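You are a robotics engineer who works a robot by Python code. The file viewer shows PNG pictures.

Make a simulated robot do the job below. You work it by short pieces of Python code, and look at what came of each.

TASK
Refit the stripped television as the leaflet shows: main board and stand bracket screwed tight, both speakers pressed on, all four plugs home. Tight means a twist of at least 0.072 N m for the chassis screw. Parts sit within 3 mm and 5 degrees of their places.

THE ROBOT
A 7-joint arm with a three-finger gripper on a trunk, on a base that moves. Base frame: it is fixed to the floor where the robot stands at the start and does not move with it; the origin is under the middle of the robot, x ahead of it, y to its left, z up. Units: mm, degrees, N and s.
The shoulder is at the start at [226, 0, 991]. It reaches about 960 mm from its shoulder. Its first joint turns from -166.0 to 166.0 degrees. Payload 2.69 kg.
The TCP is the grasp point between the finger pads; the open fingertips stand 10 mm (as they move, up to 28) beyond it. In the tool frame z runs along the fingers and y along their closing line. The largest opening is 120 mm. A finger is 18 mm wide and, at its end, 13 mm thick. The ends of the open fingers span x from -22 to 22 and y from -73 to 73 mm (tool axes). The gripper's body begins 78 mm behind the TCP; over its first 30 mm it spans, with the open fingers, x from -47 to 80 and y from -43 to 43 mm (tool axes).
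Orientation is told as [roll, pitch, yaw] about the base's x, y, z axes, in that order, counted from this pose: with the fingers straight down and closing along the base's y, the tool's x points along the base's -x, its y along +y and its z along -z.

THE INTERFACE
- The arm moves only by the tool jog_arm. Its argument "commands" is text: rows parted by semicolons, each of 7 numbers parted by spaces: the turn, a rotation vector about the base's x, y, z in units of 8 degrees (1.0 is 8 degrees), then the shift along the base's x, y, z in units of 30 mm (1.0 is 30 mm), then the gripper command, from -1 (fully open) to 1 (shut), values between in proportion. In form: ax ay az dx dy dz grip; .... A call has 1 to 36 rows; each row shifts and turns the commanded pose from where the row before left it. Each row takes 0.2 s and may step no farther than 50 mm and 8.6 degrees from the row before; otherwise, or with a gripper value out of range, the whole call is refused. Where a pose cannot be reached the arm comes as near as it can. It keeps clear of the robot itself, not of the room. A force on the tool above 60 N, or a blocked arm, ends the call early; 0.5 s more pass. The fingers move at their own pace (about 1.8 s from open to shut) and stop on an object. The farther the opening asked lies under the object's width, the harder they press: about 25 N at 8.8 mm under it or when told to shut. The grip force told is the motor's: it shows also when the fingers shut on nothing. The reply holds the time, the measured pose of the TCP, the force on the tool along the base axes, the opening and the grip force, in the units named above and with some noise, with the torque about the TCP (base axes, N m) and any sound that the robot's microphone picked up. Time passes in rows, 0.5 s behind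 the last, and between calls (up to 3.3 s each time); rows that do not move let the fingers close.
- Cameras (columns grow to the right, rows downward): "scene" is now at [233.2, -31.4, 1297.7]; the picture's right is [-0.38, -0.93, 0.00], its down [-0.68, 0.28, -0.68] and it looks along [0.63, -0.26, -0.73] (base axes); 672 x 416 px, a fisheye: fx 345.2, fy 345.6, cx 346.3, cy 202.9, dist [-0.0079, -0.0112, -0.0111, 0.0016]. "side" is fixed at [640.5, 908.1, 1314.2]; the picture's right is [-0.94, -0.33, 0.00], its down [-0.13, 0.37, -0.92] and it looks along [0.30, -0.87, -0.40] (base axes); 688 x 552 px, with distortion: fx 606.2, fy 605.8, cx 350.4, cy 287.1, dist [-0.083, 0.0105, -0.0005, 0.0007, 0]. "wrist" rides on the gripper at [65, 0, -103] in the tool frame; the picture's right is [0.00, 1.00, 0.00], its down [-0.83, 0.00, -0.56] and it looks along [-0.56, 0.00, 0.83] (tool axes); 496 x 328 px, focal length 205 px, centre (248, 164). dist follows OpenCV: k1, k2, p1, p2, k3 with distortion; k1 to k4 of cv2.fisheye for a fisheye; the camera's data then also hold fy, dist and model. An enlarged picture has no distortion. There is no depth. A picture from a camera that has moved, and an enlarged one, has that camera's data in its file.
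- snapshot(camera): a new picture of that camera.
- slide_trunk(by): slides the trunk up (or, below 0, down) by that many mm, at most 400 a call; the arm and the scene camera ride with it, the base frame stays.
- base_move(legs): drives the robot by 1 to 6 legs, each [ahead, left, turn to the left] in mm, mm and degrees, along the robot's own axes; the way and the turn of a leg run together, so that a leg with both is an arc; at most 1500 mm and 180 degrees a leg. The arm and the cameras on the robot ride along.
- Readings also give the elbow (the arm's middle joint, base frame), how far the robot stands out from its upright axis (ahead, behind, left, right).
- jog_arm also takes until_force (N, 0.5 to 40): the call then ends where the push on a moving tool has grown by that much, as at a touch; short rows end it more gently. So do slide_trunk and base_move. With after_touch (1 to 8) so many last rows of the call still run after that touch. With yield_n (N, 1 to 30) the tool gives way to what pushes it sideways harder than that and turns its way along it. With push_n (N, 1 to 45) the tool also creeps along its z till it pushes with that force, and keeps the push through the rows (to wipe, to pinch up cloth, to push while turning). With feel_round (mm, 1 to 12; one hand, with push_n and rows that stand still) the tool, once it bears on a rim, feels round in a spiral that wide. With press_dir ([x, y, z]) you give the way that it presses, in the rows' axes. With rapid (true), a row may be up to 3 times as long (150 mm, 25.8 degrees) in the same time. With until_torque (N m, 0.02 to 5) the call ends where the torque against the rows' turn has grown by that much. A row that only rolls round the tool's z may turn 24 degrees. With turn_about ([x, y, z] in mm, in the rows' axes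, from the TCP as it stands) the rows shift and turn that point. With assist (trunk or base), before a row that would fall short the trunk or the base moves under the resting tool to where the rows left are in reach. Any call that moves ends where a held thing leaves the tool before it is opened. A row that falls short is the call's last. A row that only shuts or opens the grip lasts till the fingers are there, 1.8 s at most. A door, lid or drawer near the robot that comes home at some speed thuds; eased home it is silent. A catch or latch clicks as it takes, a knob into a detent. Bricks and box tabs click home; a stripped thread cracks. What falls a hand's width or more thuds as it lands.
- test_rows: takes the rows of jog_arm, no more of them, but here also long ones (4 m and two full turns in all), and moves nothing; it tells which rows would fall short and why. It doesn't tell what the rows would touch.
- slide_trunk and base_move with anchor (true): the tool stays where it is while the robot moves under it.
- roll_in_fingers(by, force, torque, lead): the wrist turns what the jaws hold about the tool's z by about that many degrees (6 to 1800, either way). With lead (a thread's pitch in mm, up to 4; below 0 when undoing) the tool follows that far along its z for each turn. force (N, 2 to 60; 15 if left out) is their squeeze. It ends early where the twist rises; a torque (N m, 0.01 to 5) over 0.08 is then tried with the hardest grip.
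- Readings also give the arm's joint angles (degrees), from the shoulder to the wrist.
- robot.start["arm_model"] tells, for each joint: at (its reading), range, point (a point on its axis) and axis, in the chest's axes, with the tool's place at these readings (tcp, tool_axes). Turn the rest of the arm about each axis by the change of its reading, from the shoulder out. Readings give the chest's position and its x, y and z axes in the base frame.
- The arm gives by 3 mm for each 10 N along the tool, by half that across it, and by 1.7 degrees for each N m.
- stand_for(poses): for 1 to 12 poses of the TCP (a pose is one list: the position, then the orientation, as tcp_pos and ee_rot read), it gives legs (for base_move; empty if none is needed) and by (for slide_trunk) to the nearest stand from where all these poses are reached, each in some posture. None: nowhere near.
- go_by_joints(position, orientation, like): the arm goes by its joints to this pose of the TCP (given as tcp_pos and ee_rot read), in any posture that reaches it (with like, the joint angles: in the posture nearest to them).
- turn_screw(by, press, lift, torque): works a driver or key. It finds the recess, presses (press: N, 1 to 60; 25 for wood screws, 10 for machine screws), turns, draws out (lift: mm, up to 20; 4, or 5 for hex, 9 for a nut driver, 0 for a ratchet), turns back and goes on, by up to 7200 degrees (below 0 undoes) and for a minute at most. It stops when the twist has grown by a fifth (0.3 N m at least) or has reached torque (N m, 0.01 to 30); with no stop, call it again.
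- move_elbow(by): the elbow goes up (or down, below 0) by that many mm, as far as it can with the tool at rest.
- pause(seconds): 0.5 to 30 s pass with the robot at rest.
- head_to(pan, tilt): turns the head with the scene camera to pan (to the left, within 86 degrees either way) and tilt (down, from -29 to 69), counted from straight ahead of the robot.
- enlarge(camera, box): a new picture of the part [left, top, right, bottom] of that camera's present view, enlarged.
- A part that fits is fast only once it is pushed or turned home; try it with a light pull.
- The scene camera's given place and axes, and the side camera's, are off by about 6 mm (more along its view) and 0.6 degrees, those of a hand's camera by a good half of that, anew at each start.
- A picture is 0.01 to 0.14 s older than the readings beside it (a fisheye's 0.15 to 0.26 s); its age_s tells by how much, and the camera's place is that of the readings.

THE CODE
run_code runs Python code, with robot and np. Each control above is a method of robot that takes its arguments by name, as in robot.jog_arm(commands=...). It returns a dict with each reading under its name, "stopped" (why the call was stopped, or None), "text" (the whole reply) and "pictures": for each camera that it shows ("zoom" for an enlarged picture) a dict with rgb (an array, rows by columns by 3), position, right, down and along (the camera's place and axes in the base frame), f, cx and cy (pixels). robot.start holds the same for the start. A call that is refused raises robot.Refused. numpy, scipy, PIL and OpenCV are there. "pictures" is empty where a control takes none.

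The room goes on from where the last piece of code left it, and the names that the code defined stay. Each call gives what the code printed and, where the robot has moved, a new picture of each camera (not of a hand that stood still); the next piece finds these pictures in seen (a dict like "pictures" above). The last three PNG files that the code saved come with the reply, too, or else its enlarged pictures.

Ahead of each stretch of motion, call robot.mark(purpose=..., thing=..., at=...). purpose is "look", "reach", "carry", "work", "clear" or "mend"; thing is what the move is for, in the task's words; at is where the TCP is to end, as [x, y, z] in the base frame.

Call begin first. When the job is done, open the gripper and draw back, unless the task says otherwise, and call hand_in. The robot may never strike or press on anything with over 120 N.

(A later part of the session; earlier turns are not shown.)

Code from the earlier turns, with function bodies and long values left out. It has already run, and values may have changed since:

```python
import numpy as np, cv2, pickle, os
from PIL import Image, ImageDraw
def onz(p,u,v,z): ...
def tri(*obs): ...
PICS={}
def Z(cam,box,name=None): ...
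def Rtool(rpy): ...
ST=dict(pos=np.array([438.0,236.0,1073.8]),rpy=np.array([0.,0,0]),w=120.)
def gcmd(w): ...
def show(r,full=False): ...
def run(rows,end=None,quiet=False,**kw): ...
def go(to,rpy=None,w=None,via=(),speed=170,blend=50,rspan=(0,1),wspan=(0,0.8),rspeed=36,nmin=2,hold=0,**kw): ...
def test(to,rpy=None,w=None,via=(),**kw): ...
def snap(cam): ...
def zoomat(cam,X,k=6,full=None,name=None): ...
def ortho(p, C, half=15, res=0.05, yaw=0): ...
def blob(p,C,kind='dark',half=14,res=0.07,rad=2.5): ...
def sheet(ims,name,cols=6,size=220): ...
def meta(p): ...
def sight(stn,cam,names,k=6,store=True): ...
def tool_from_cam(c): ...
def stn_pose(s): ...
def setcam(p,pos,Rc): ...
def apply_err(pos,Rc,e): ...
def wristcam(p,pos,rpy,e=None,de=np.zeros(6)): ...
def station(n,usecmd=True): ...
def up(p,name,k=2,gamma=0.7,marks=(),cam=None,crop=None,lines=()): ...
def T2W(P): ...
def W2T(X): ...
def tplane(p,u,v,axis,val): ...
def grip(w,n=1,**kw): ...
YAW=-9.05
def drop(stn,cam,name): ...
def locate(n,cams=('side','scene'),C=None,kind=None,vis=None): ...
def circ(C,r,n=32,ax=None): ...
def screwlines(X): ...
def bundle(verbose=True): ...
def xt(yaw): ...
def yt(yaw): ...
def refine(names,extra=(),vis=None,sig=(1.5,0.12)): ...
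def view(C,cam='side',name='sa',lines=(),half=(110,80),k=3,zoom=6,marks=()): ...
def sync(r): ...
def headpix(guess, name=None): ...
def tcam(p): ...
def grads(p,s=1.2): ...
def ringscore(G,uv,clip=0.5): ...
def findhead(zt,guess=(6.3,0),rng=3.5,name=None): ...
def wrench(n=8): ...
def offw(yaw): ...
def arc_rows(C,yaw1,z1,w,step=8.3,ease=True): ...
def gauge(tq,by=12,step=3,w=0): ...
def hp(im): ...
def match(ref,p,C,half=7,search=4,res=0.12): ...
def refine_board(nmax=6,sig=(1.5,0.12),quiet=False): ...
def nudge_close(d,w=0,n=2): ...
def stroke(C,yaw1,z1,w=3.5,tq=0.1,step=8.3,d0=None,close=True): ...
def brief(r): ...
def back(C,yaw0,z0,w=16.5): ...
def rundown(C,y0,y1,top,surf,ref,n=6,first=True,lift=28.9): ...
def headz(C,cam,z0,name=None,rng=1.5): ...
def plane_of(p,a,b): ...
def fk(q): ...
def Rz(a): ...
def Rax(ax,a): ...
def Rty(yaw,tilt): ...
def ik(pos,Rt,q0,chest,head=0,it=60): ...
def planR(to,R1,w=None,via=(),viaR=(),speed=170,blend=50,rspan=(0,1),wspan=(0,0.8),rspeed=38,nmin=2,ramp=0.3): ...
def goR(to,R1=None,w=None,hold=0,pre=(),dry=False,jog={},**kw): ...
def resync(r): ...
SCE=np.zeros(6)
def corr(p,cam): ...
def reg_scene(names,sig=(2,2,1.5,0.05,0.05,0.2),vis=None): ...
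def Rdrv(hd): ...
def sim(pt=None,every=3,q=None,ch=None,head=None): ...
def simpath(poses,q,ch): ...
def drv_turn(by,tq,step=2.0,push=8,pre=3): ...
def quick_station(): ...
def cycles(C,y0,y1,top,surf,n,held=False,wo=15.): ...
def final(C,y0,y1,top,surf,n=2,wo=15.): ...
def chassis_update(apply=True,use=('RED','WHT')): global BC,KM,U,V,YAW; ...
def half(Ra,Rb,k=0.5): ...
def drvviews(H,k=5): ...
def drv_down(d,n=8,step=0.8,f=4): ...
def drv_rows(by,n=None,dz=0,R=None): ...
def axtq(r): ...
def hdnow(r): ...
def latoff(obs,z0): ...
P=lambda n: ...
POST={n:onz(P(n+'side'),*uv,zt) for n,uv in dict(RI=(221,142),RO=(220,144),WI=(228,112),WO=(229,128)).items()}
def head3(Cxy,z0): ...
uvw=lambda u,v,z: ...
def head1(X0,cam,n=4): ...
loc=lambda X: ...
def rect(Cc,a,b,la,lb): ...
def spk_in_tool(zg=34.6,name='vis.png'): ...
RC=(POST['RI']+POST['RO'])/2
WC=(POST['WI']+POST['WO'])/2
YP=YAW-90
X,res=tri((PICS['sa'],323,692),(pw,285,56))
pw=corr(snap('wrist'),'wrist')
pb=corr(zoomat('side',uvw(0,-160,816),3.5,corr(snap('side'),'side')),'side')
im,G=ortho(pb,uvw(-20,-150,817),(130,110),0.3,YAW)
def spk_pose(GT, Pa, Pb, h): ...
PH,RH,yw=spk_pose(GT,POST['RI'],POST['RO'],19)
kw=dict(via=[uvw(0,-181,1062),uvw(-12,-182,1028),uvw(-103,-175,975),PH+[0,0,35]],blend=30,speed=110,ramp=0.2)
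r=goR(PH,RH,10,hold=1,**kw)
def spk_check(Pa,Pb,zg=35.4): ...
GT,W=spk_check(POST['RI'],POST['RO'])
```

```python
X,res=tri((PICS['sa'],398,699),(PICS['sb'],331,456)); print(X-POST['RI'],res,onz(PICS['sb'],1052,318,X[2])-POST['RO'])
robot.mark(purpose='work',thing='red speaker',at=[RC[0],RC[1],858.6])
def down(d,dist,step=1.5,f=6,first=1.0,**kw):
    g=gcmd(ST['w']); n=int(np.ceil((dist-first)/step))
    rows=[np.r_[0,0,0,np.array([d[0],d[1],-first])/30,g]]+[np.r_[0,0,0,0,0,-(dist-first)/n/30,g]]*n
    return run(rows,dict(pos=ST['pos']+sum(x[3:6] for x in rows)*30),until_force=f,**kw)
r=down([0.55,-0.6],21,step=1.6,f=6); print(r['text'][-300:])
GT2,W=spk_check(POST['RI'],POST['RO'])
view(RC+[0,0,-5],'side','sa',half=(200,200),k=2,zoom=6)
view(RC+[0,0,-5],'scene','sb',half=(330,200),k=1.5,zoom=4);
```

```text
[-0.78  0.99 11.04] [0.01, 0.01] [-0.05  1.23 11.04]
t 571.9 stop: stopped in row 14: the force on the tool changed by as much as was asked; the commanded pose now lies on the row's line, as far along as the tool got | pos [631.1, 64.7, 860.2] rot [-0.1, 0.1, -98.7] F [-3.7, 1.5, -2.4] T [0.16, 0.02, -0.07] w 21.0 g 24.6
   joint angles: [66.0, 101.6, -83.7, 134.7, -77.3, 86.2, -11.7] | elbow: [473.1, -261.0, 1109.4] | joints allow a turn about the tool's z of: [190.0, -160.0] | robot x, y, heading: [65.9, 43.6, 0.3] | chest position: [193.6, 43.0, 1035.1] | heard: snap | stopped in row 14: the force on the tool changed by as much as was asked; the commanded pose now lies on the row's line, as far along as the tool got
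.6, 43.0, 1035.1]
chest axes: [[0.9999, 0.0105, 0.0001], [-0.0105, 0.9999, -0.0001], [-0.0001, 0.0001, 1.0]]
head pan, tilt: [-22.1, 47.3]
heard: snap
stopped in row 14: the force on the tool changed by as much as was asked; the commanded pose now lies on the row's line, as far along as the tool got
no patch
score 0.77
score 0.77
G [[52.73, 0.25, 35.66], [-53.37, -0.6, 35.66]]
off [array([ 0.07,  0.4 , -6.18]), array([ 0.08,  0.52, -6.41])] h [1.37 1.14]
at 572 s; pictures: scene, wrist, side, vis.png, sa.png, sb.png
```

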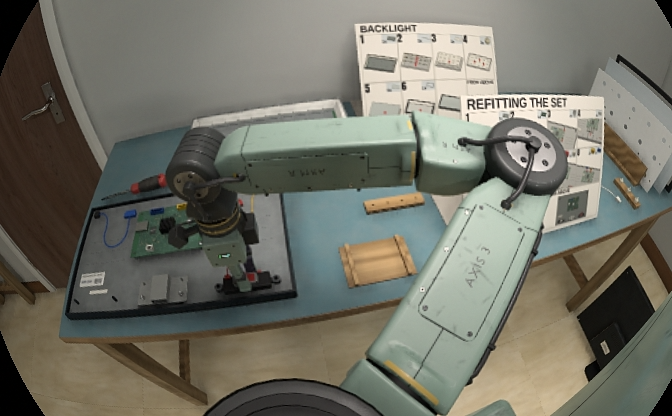

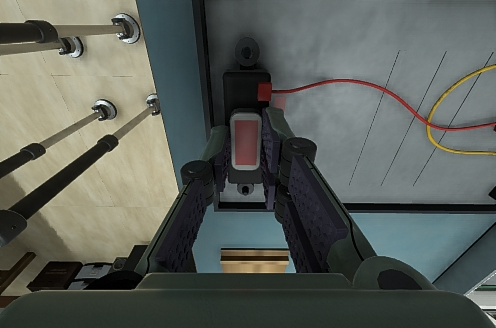

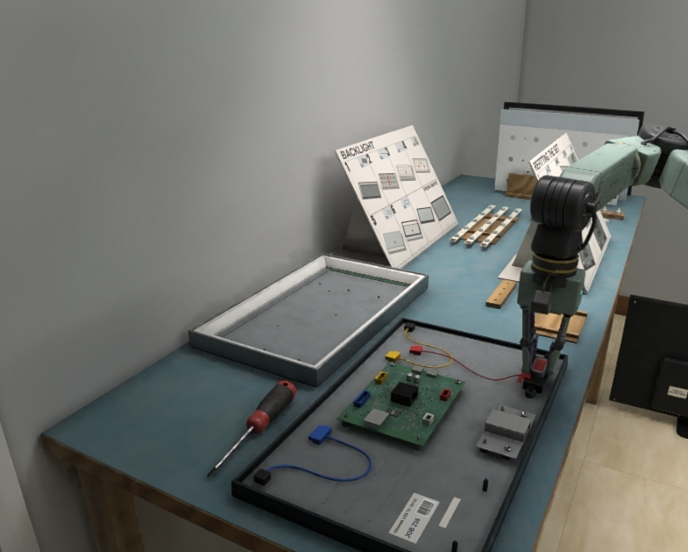

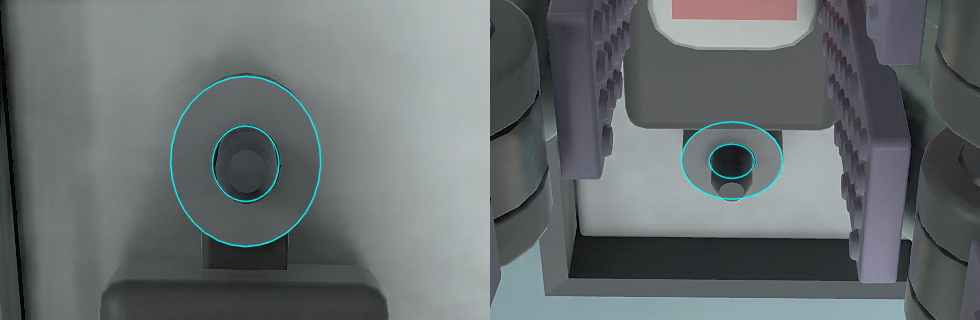

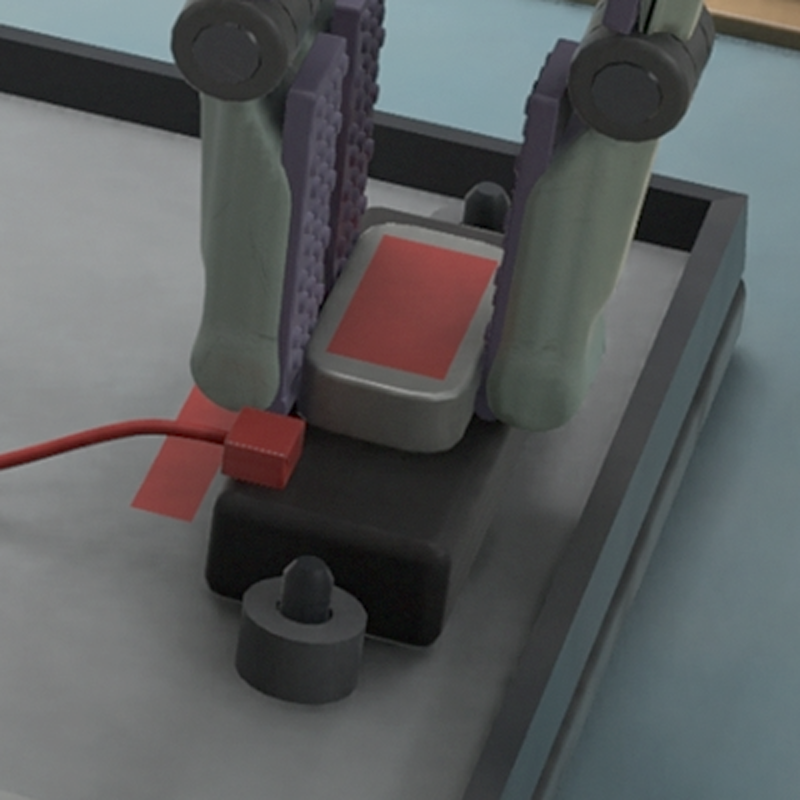

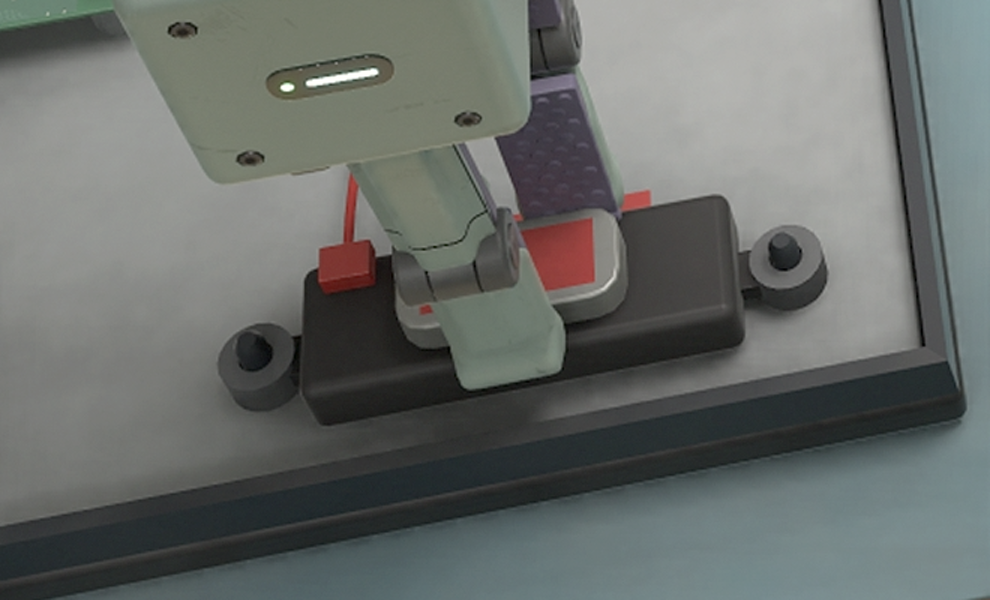

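```python
r=down([-0.5,0.2],6,step=0.8,f=14,first=0.8); print(r['text'][-200:])
GT2,W=spk_check(POST['RI'],POST['RO'])
pa=view(POST['RI']-[0,0,8],'side','sa',half=(70,60),k=4,zoom=6,lines=[circ(np.r_[POST['RI'][:2],823.3],7.45)])
def pull(dz=1.5,hold=2):
    g=gcmd(ST['w']); return run([np.r_[0,0,0,0,0,dz/2/30,g]]*2+[np.r_[np.zeros(6),g]]*hold,dict(pos=ST['pos']+[0,0,dz]))
r=pull(1.3)
GT2,W=spk_check(POST['RI'],POST['RO'])
pb=view(POST['RI']-[0,0,8],'side','sb',half=(70,60),k=4,zoom=6,lines=[circ(np.r_[POST['RI'][:2],823.3],7.45)])
```

```text
t 574.4 stop: stopped in row 8: the force on the tool changed by as much as was asked; the commanded pose now lies on the row's line, as far along as the tool got | pos [631.1, 64.7, 860.2] rot [0.2, 0.0, -98.9] F [0.3, 0.7, 0.2] T [-0.01, 0.05, 0.02] w 21.0 g 25.0
   joint angles: [66.0, 101.6, -83.7, 134.8, -77.4, 86.2, -11.6] | elbow: [473.1, -261.0, 1109.4] | joints allow a turn about the tool's z of: [190.0, -160.0] | robot x, y, heading: [65.9, 43.6, 0.3] | chest position: [193.7, 43.0, 1035.1] | stopped in row 8: the force on the tool changed by as much as was asked; the commanded pose now lies on the row's line, as far along as the tool got
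.0], [0.0, 0.0, 1.0]]
head pan, tilt: [-22.1, 47.3]
stopped in row 8: the force on the tool changed by as much as was asked; the commanded pose now lies on the row's line, as far along as the tool got
no patch
score 0.78
score 0.78
G [[52.73, 0.25, 35.6], [-53.37, -0.5, 35.6]]
off [array([ 0.28,  0.3 , -6.17]), array([ 0.19,  0.43, -6.32])] h [1.38 1.23]
t 575.2 stop: None | pos [631.1, 64.6, 860.2] rot [0.1, 0.1, -98.9] F [-1.2, 4.9, -2.8] T [0.01, 0.0, -0.06] w 21.0 g 25.2
   mean force: [-1.26, 4.19, -2.76] | joint angles: [66.1, 101.6, -83.7, 134.8, -77.3, 86.1, -11.7] | elbow: [473.3, -261.4, 1111.3] | joints allow a turn about the tool's z of: [190.0, -160.0] | robot x, y, heading: [65.9, 43.7, 0.3] | chest position: [193.7, 43.2, 1035.2]
no patch
score 0.77
score 0.77
G [[52.74, 0.25, 35.52], [-53.35, -0.5, 35.52]]
off [array([ 0.26,  0.3 , -6.  ]), array([ 0.17,  0.44, -6.28])] h [1.55 1.27]
at 575 s; pictures: scene, wrist, side, sa.png, vis.png, sb.png
```

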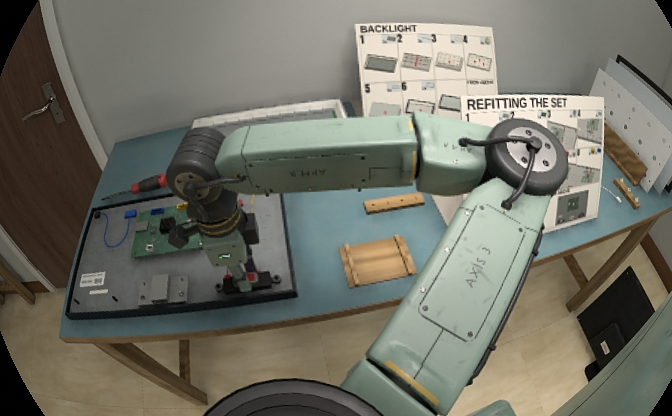

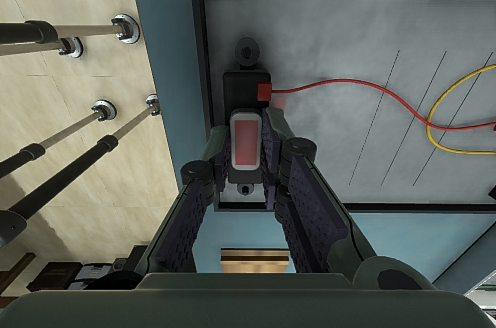

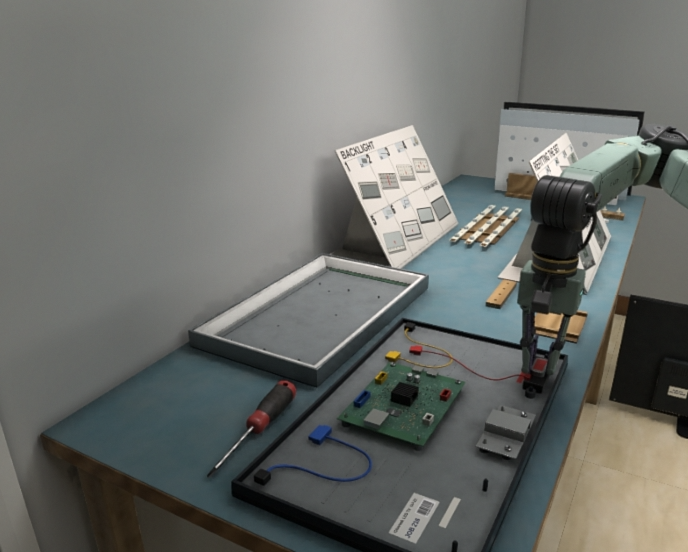

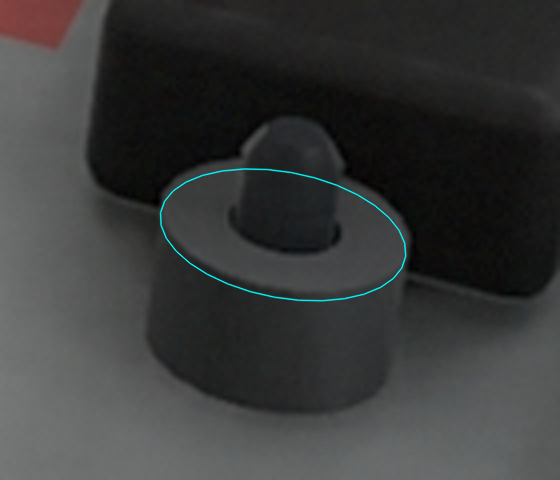

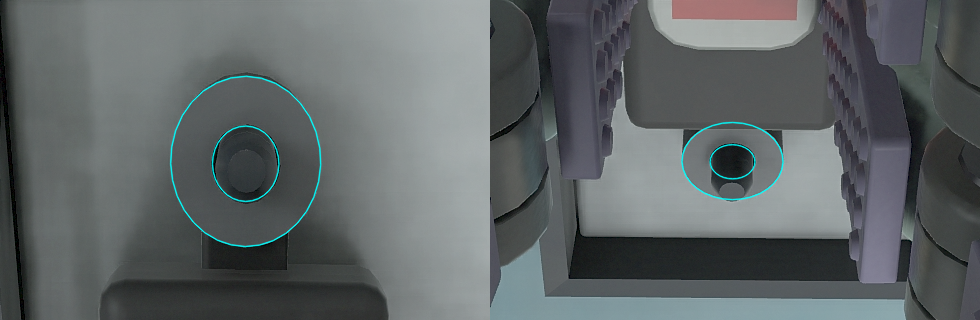

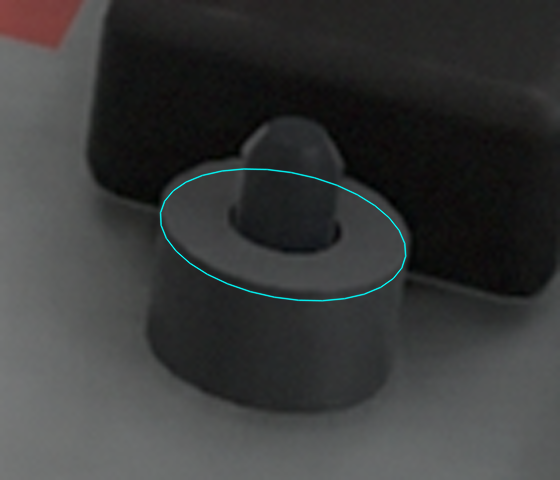

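```python
for k in ['wspk_w','wspk_h','wspk_h2']:
    p=PICS[k]; print(k,p['rgb'].shape,np.round(p['position'])); Image.fromarray(p['rgb']).save(k+'.png')
```

```text
wspk_w (328, 496, 3) [ 906. -880. 1238.]
wspk_h (672, 672, 3) [ 293. -769. 1341.]
wspk_h2 (672, 672, 3) [ 293. -770. 1341.]
at 575 s; pictures: wspk_w.png, wspk_h.png, wspk_h2.png
```

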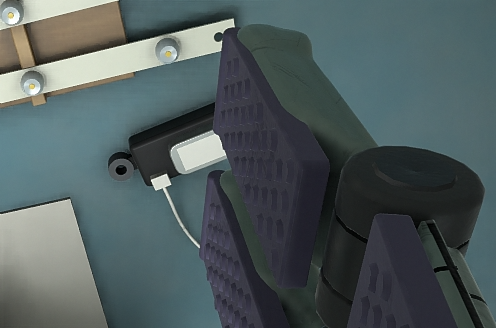

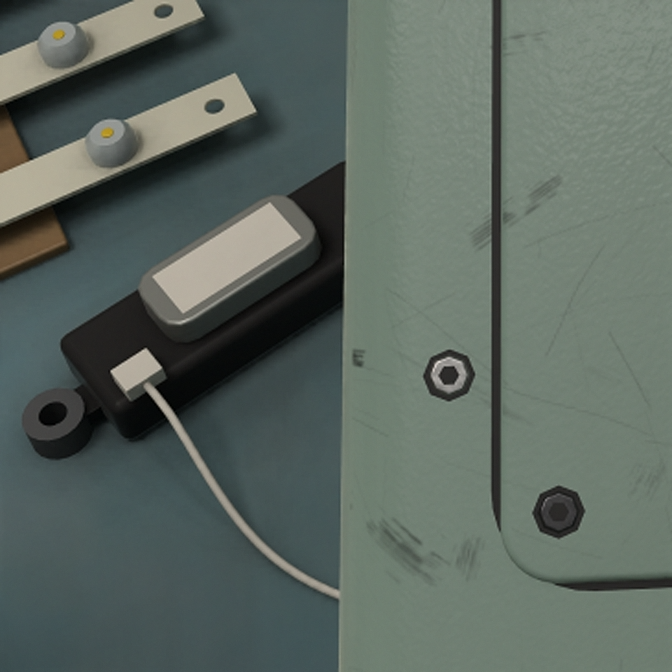

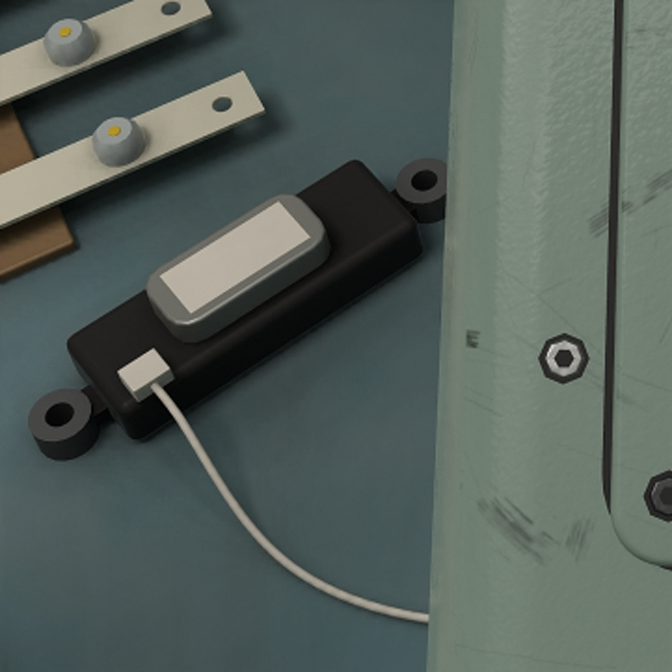

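```python
p=PICS['wspk_h2']; ga=onz(p,59,414,808.4); gb=onz(p,424,180,808.4); print(ga,gb,np.linalg.norm(ga-gb),onz(PICS['wspk_w'],120,170,808.4))
SW=(ga+gb)/2+[0,0,6]; aw=(ga-gb)/np.linalg.norm(ga-gb); print(SW,np.degrees(np.arctan2(aw[1],aw[0])),'term',onz(p,155,386,819),'strip end',onz(p,265,110,811),onz(p,0,229,811))
sc=corr(snap('scene'),'scene'); q=corr(Z('scene',[570,150,672,240],'a'),'scene'); PICS['wplug_h']=q
def seg_dist(P,A,B):
    t=np.clip((P-A)@(B-A)/((B-A)@(B-A)),0,1); return np.linalg.norm(P-A-t*(B-A))
LF=np.array([[700,-358,1064],[635,-771,1064],[487,-758,800],[554,-336,803.]])
LFP=np.array([(1-a)*((1-b)*LF[0]+b*LF[1])+a*((1-b)*LF[3]+b*LF[2]) for a in np.linspace(0,1,15) for b in np.linspace(0,1,20)])
print('leaflet TR to speaker', LF[1]-SW)
```

```text
[ 685.57 -816.43  808.4 ] [ 687.84 -922.46  808.4 ] 106.05477725382524 [ 685.73 -814.55  808.4 ]
[ 686.7  -869.44  814.4 ] 91.22309176608417 term [ 669.74 -836.65  819.  ] strip end [ 733.82 -902.14  811.  ] [ 744.07 -830.52  811.  ]
leaflet TR to speaker [-51.7   98.44 249.6 ]
at 575 s; pictures: a.png
```

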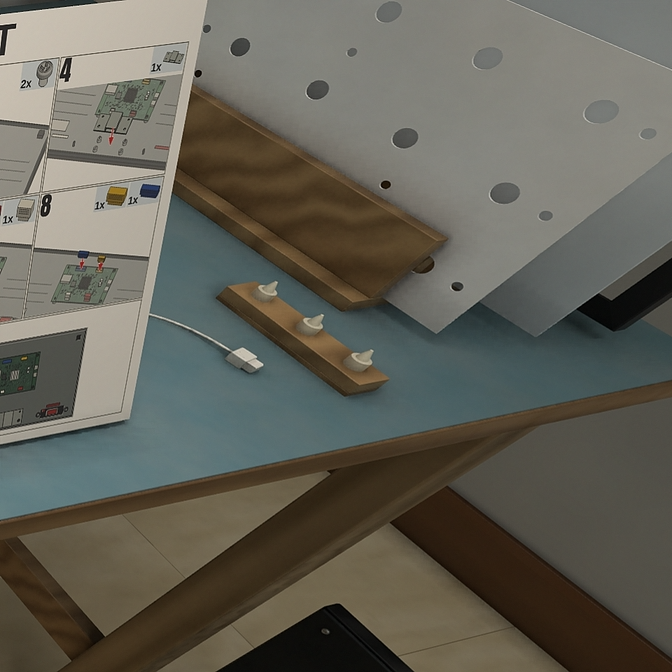

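```python
robot.mark(purpose='clear',thing='red speaker',at=(ST['pos']+[0,0,50]).tolist())
r=grip(33,1,quiet=True)
YW=91.2-360; PGW=SW+[0,0,29.0]
robot.mark(purpose='reach',thing='white speaker',at=PGW.tolist())
kw=dict(via=[ST['pos']+[0,0,75]],viaR=[Rty(-170,0)],blend=50,rspan=(0.1,1),speed=170,rspeed=42,ramp=0.2)
rows,end=planR([625,-115,960],Rty(-225,0),36,**kw); sim(every=4)
r=goR([625,-115,960],Rty(-225,0),36,**kw)
chassis_update(apply=False)
view(RC+[0,0,-5],'side','sa',half=(200,200),k=2,zoom=6)
r=robot.base_move(legs=[[-146,-200,0],[-3,-512,0]]); show(r); resync(r); ST['w']=36; SCE[:]=0
```

```text
0 q [ 65. 102. -84. 134. -77.  86. -12.] e 0.0 el [ 473. -261. 1112.] wr [ 631.   65. 1097.] tcp [631.  65. 862.] 
4 q [ 66. 104. -79. 133. -73.  88.  -9.] e 0.0 el [ 469. -259. 1128.] wr [ 631.   65. 1127.] tcp [631.  65. 891.] 
8 q [ 72. 109. -74. 131. -65.  89.  16.] e 0.3 el [ 432. -265. 1163.] wr [ 630.   38. 1172.] tcp [630.  38. 937.] 
12 q [ 82. 112. -73. 130. -63.  88.  38.] e 0.3 el [ 377. -277. 1179.] wr [ 628.  -17. 1183.] tcp [628. -17. 947.] 
16 q [ 90. 115. -75. 127. -61.  87.  59.] e 0.3 el [ 330. -279. 1194.] wr [ 626.  -72. 1190.] tcp [626. -72. 954.] 
20 q [ 95. 117. -76. 124. -60.  86.  76.] e 0.0 el [ 302. -276. 1204.] wr [ 625. -114. 1195.] tcp [ 625. -114.  960.] 
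21 q [ 95. 117. -76. 124. -60.  86.  76.] e 0.0 el [ 301. -276. 1204.] wr [ 625. -115. 1195.] tcp [ 625. -115.  960.] 
t 581.0 stop: None | pos [624.5, -115.9, 960.7] rot [-0.1, -0.1, 135.1] F [0.1, -0.3, 0.3] T [0.01, 0.01, -0.05] w 36.4 g 0.2
   joint angles: [93.6, 108.9, -72.7, 124.0, -64.6, 92.9, 79.5] | elbow: [308.3, -295.0, 1162.6] | joints allow a turn about the tool's z of: [20.0, -260.0] | robot x, y, heading: [66.0, 43.7, 0.3] | chest position: [193.6, 43.0, 1035.0]
n 18 turn -0.011 shift at K1 [-0. -0.  0.] at board [ 0.   -0.03  0.  ] res 0.11
t 587.1 stop: None | pos [476.0, -847.2, 959.4] rot [-0.2, -0.2, 134.3] F [-0.3, 0.7, -0.3] T [-0.01, 0.02, 0.02] w 36.4 g 0.1
   joint angles: [93.5, 108.9, -72.7, 124.0, -64.6, 92.9, 79.4] | elbow: [158.9, -1022.5, 1158.2] | robot x, y, heading: [-75.4, -679.8, -0.4] | chest position: [48.3, -681.5, 1036.0]
at 587 s; pictures: scene, wrist, side, sa.png
```

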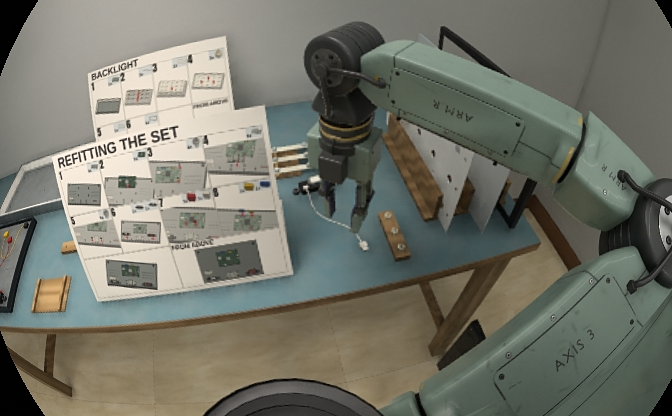

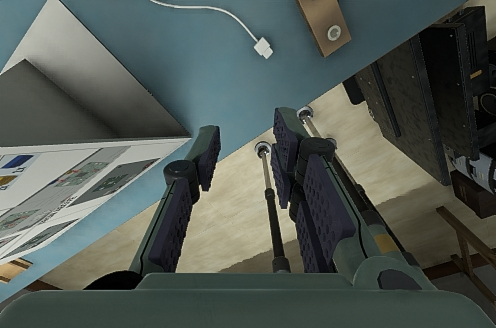

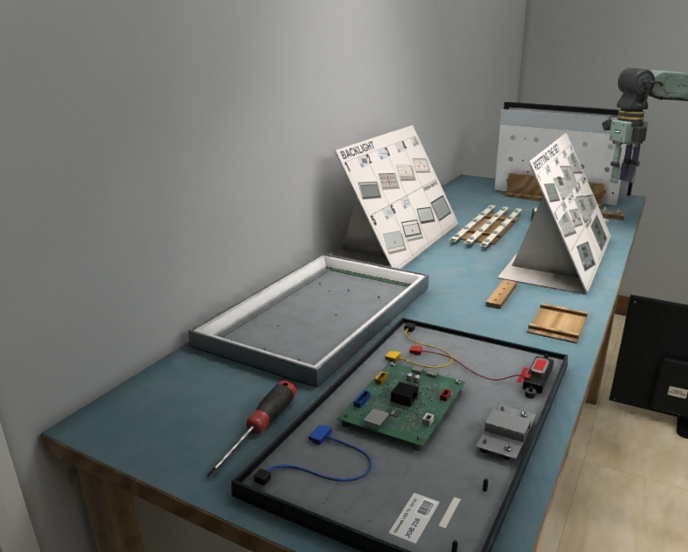

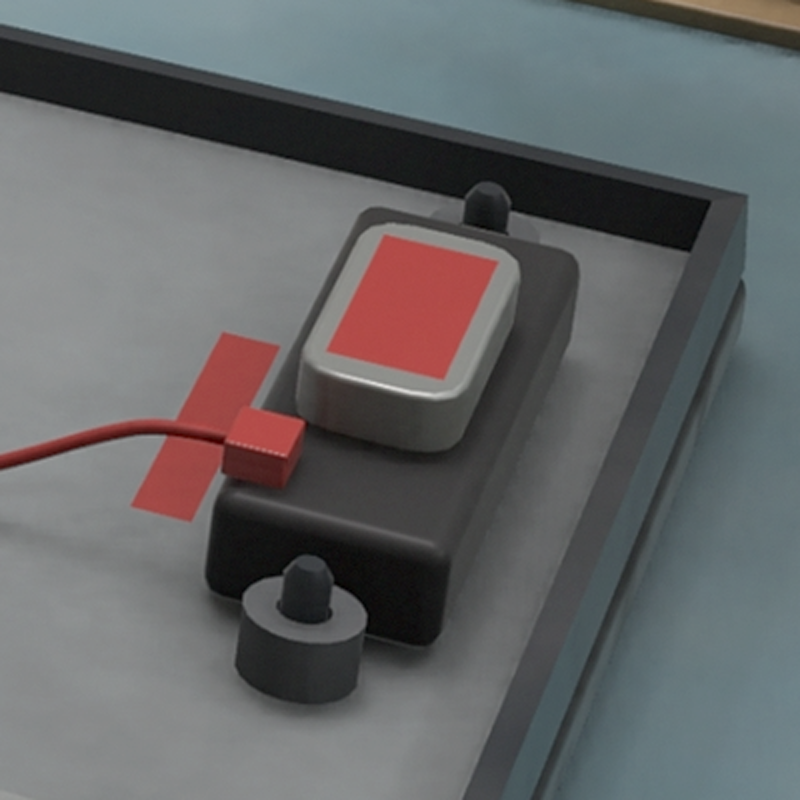

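```python
quick_station()
sc=corr(snap('scene'),'scene'); sd=corr(snap('side'),'side'); wr=corr(snap('wrist'),'wrist')
print('TR',tri((sc,266,106),(sd,567,131)),'BR',onz(sc,293,274,800),onz(wr,193,137,800),'stand corner',onz(wr,60,0,801),onz(wr,25,59,802))
print('plug',tri((sc,364,246),(wr,263,48)))
view(SW,'scene','sb',half=(200,200),k=2,zoom=6,lines=[circ(ga,3.3),circ(gb,3.3)])
Z('scene',[105,175,300,300],'leaf')
sz=up(corr(Z('side',[480,70,680,230]),'side'),'sa',1.5)
PHW=PGW+[0,0,17]
kw=dict(via=[[640,-876,935],PGW+[0,0,55]],blend=40,rspan=(0,0.55),speed=140)
rows,end=planR(PHW,Rty(YW,0),36,**kw); sim(every=2); goR(PHW,Rty(YW,0),36,dry=True,**kw)
```

```text
TR (array([ 632.07, -777.63, 1066.6 ]), [2.26, 2.26]) BR [ 490.25 -752.    800.  ] [ 484.63 -748.22  800.  ] stand corner [ 669.31 -778.23  801.  ] [ 678.84 -694.53  802.  ]
plug (array([ 495.22, -894.27,  807.99]), [1.69, 1.69])
0 q [ 93. 109. -73. 124. -65.  93.  79.] e 0.0 el [  160. -1021.  1162.] wr [ 476. -848. 1195.] tcp [ 476. -847.  959.] 
2 q [ 92. 109. -74. 122. -65.  92.  82.] e 0.1 el [  168. -1020.  1164.] wr [ 486. -850. 1193.] tcp [ 486. -849.  958.] 
4 q [ 87. 111. -78. 116. -66.  91.  91.] e 0.0 el [  198. -1015.  1169.] wr [ 522. -856. 1188.] tcp [ 522. -855.  953.] 
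6 q [ 81. 112. -83. 108. -67.  89. 103.] e 0.0 el [  235. -1006.  1172.] wr [ 568. -864. 1181.] tcp [ 568. -863.  946.] 
8 q [ 74. 112. -88.  99. -68.  88. 113.] e 0.0 el [ 274. -993. 1172.] wr [ 614. -871. 1174.] tcp [ 614. -871.  938.] 
10 q [ 67. 110. -92.  90. -70.  88. 111.] e 0.0 el [ 312. -981. 1158.] wr [ 658. -873. 1156.] tcp [ 657. -873.  921.] 
12 q [ 62. 107. -96.  86. -72.  86. 111.] e 0.0 el [ 338. -973. 1139.] wr [ 684. -870. 1122.] tcp [ 684. -870.  886.] 
14 q [ 62. 106. -98.  86. -74.  84. 111.] e 0.1 el [ 342. -974. 1128.] wr [ 687. -869. 1098.] tcp [ 687. -869.  862.] 
15 q [ 62. 105. -98.  86. -74.  84. 111.] e 0.0 el [ 342. -974. 1127.] wr [ 687. -869. 1096.] tcp [ 687. -869.  860.] 
15 every row is in reach
at 587 s; pictures: scene, wrist, side, sb.png, leaf.png, sa.png
```

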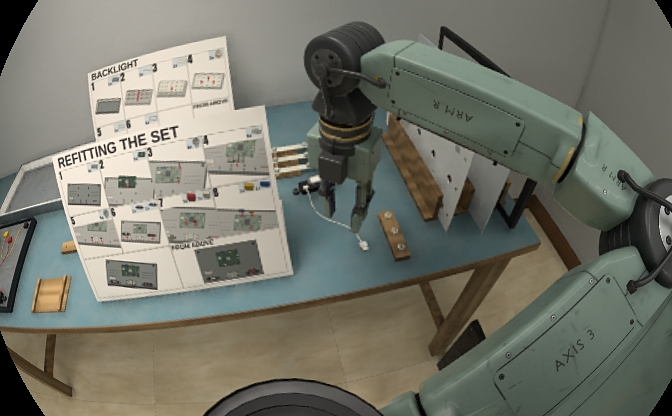

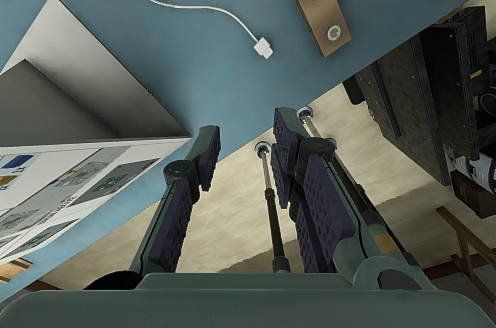

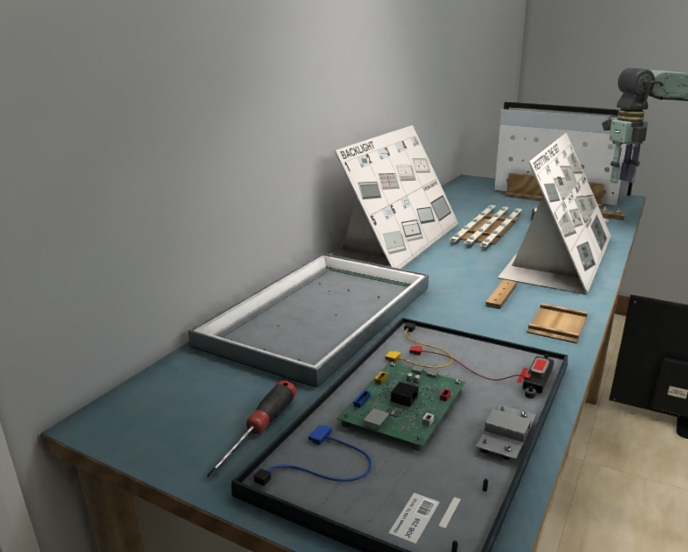

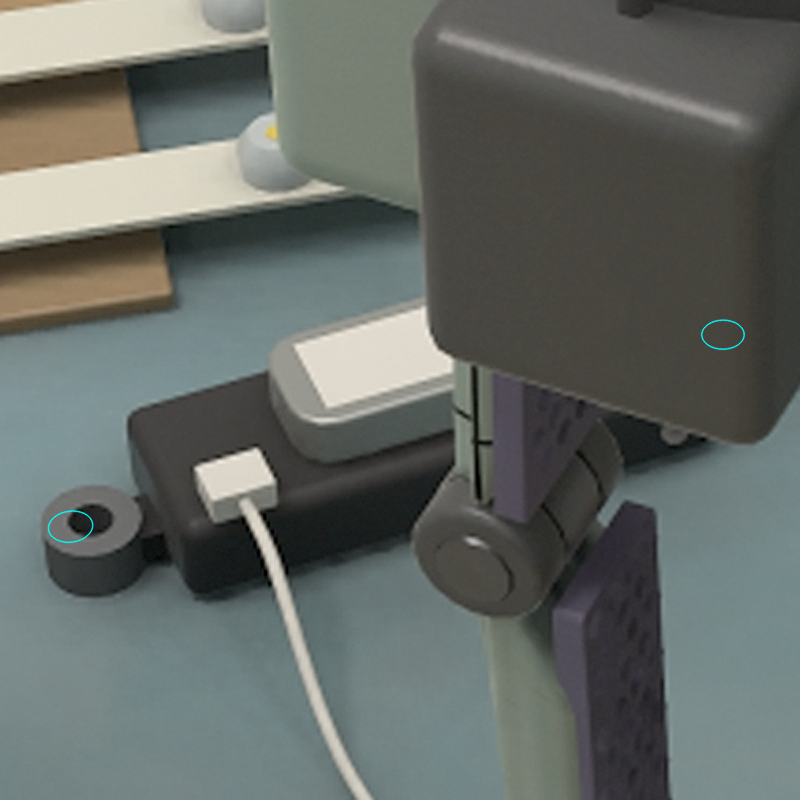

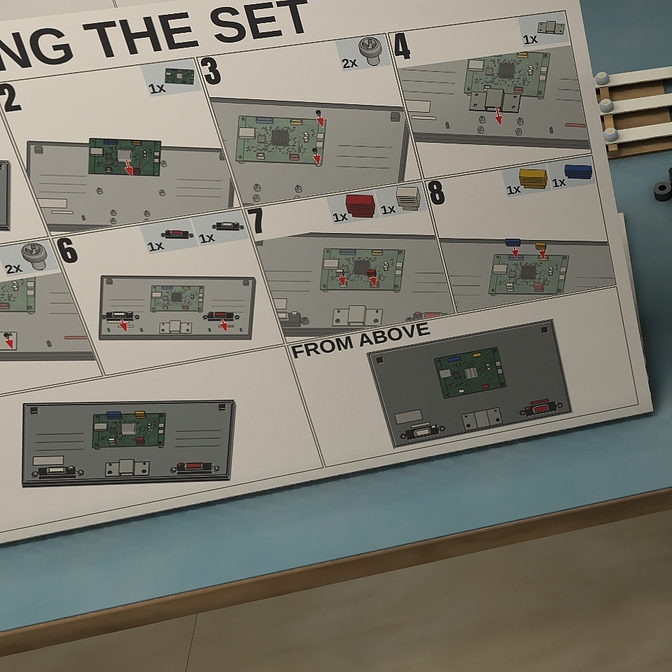

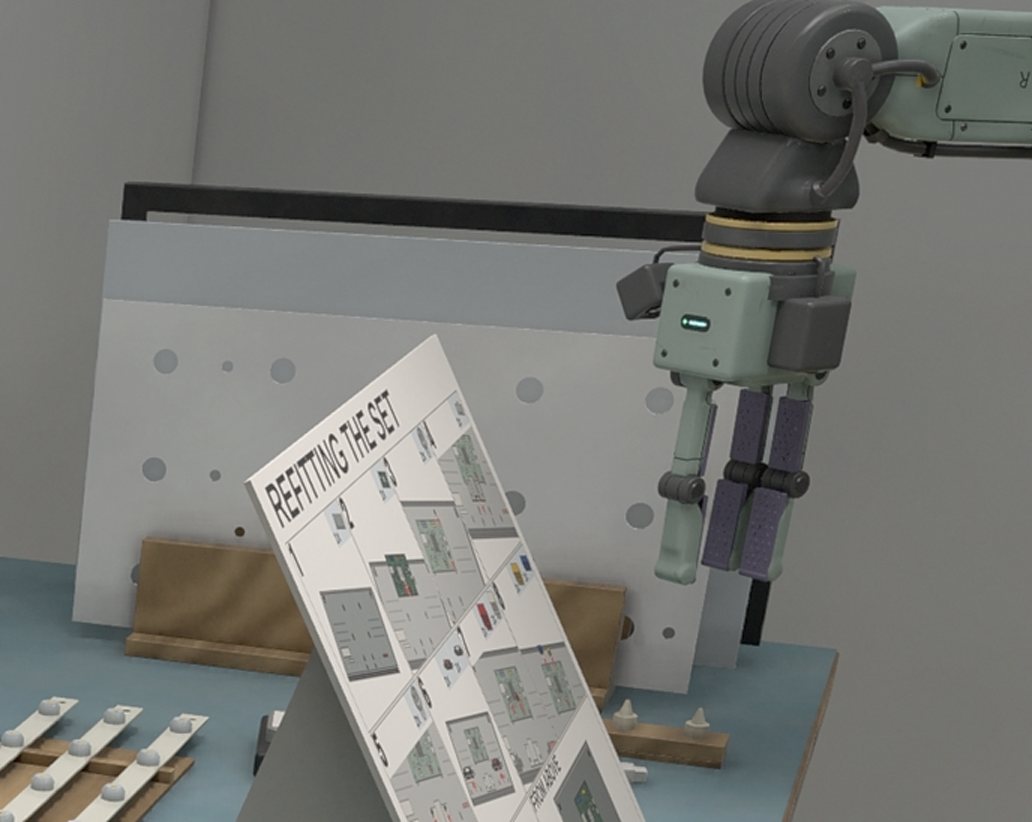

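```python
PHW=PGW+[0.5,-2,17]
r=goR(PHW,Rty(YW,0),36,hold=1,**kw)
quick_station()
GT=spk_in_tool(52.0); print(GT,[T2W(g) for g in GT],T2W([0,0,0]))
pw=up(corr(Z('wrist',[124,10,372,220]),'wrist'),'sw',2)
```

```text
t 590.4 stop: None | pos [689.3, -871.3, 860.7] rot [0.2, 0.0, 91.0] F [-0.2, 0.4, -0.1] T [0.01, -0.01, 0.01] w 36.4 g 0.0
   joint angles: [62.0, 103.3, -95.4, 85.8, -76.3, 85.8, 111.3] | elbow: [342.0, -975.6, 1117.1] | joints allow a turn about the tool's z of: [70.0, -280.0] | robot x, y, heading: [-75.4, -679.3, -0.4] | chest position: [49.3, -681.0, 1036.4]
score 0.94
score 0.94
[[ 50.71   2.06  52.44]
 [-55.39   2.26  52.44]] [array([ 688.12, -921.43,  808.26]), array([ 685.78, -815.35,  808.24])] [ 689.27 -870.68  860.69]
at 590 s; pictures: scene, wrist, side, vis.png, sw.png
```

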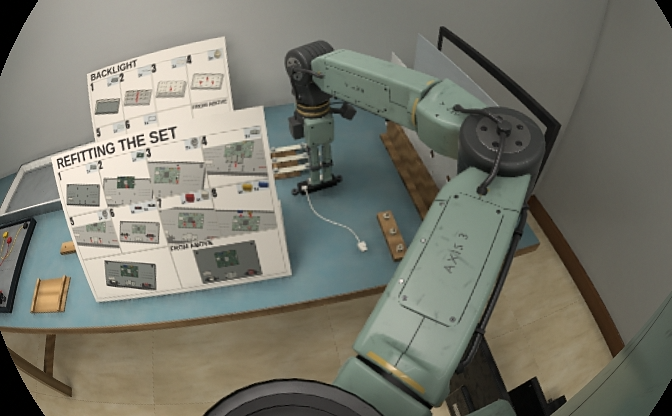

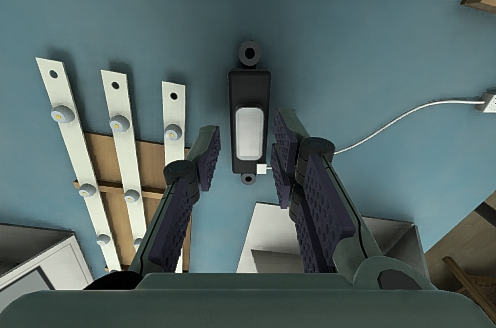

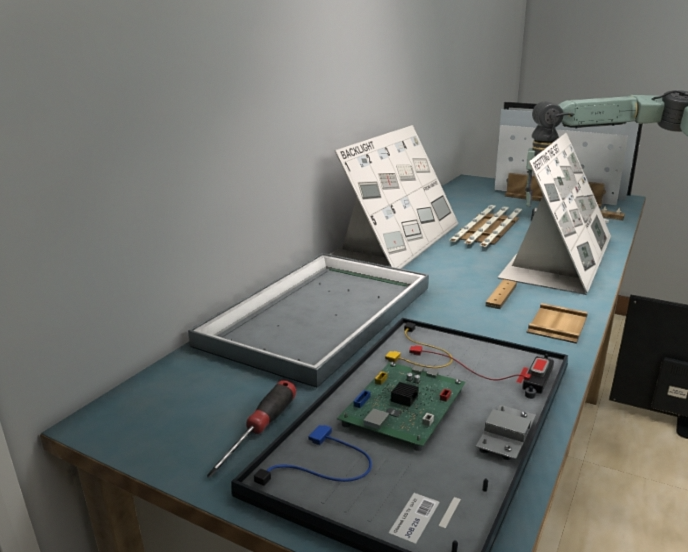

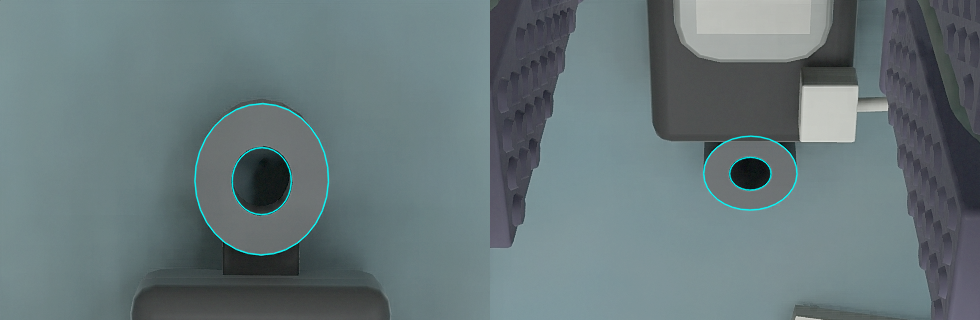

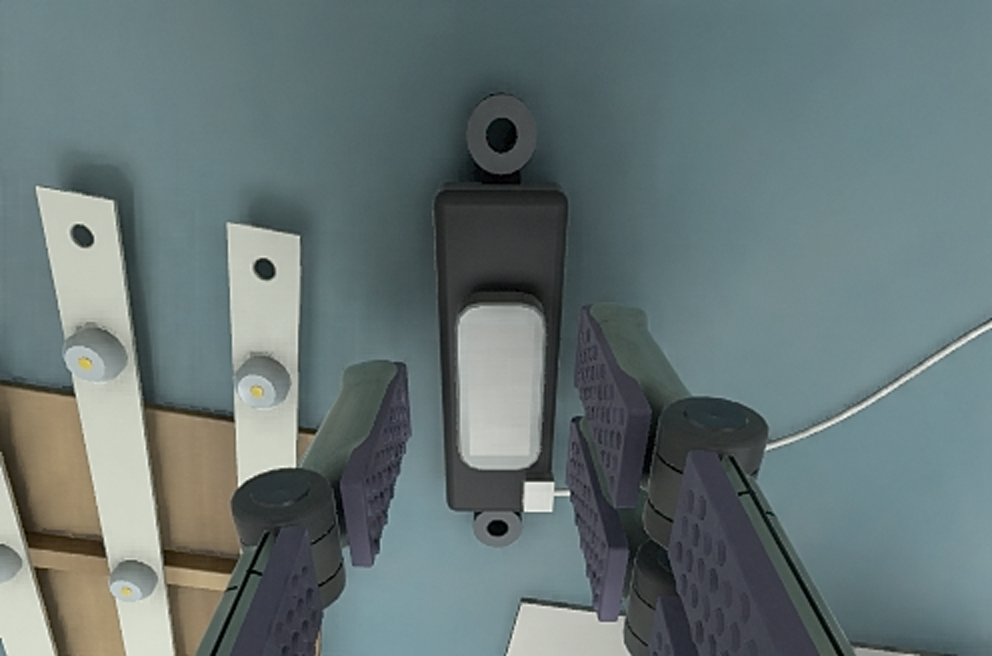

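```python
c=GT.mean(0); d=Rtool(ST['rpy'])@(c-[-0.3,0,36.0]); print(d)
r=goR(ST['pos']+d*[0.85,0.85,1],None,31,speed=60)
r=grip(10,2)
GT=spk_in_tool(35.8); print(GT)
robot.mark(purpose='carry',thing='white speaker',at=[WC[0],WC[1],860])
kw=dict(via=[[683,-872,915],[600,-893,1015]],blend=55,speed=160)
PE=np.array([455,-850,1066.])
rows,end=planR(PE,Rty(YW,0),10,**kw); sim(every=3)
assert 19<r['gripper_width']<23
r=goR(PE,Rty(YW,0),10,hold=1,**kw)
quick_station()
view(T2W([0,0,130]),'side','sa',half=(340,270),k=1.5,zoom=4);
```

```text
[ -2.2    2.   -16.44]
t 591.2 stop: None | pos [685.5, -870.0, 844.8] rot [0.2, 0.0, 91.0] F [0.3, -0.7, -0.3] T [-0.02, 0.01, 0.0] w 31.1 g 0.1
   joint angles: [62.2, 102.2, -96.5, 86.7, -77.4, 84.4, 111.9] | elbow: [342.6, -980.2, 1108.2] | joints allow a turn about the tool's z of: [60.0, -280.0] | robot x, y, heading: [-75.3, -679.3, -0.4] | chest position: [49.2, -681.0, 1036.4]
t 592.2 stop: None | pos [685.4, -870.0, 844.9] rot [0.1, 0.0, 91.0] F [0.0, -0.3, -0.3] T [-0.04, -0.03, 0.01] w 20.9 g 24.7
   mean force: [-0.08, 0.06, 0.17] | joint angles: [62.2, 102.2, -96.5, 86.7, -77.4, 84.4, 111.9] | elbow: [342.6, -980.2, 1108.2] | joints allow a turn about the tool's z of: [60.0, -280.0] | robot x, y, heading: [-75.4, -679.3, -0.4] | chest position: [49.2, -681.0, 1036.4]
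score 0.95
score 0.93
[[ 51.38  -0.15  36.  ]
 [-54.72  -0.    36.  ]]
0 q [ 62. 102. -97.  87. -78.  84. 112.] e 0.0 el [ 342. -979. 1108.] wr [ 685. -870. 1079.] tcp [ 685. -870.  844.] 
3 q [ 63. 104. -94.  87. -75.  87. 111.] e 0.0 el [ 338. -978. 1123.] wr [ 684. -871. 1110.] tcp [ 684. -871.  875.] 
6 q [ 68. 110. -88.  90. -70.  92. 111.] e 0.0 el [ 306. -983. 1162.] wr [ 652. -880. 1188.] tcp [ 652. -880.  953.] 
9 q [ 78. 115. -79.  97. -64.  97. 111.] e 0.0 el [ 247. -993. 1193.] wr [ 587. -886. 1250.] tcp [ 587. -886. 1015.] 
12 q [ 90. 117. -69. 110. -57.  99. 116.] e 0.0 el [ 178. -998. 1209.] wr [ 507. -865. 1283.] tcp [ 507. -865. 1048.] 
15 q [ 97. 117. -61. 116. -53. 100. 118.] e 0.2 el [ 137. -996. 1215.] wr [ 457. -850. 1301.] tcp [ 457. -851. 1065.] 
16 q [ 98. 117. -61. 117. -52. 100. 118.] e 0.0 el [ 135. -996. 1215.] wr [ 455. -850. 1301.] tcp [ 455. -850. 1066.] 
t 595.9 stop: None | pos [456.8, -851.0, 1066.6] rot [0.2, 0.0, 91.0] F [0.1, -0.2, -0.8] T [0.02, -0.01, 0.0] w 20.9 g 24.7
   joint angles: [93.7, 111.0, -58.4, 116.2, -55.9, 106.3, 122.3] | elbow: [155.7, -1012.7, 1178.2] | joints allow a turn about the tool's z of: [0.0, -300.0] | robot x, y, heading: [-75.4, -679.3, -0.4] | chest position: [48.7, -681.0, 1035.6]
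at 596 s; pictures: scene, wrist, side, vis.png, sa.png
```

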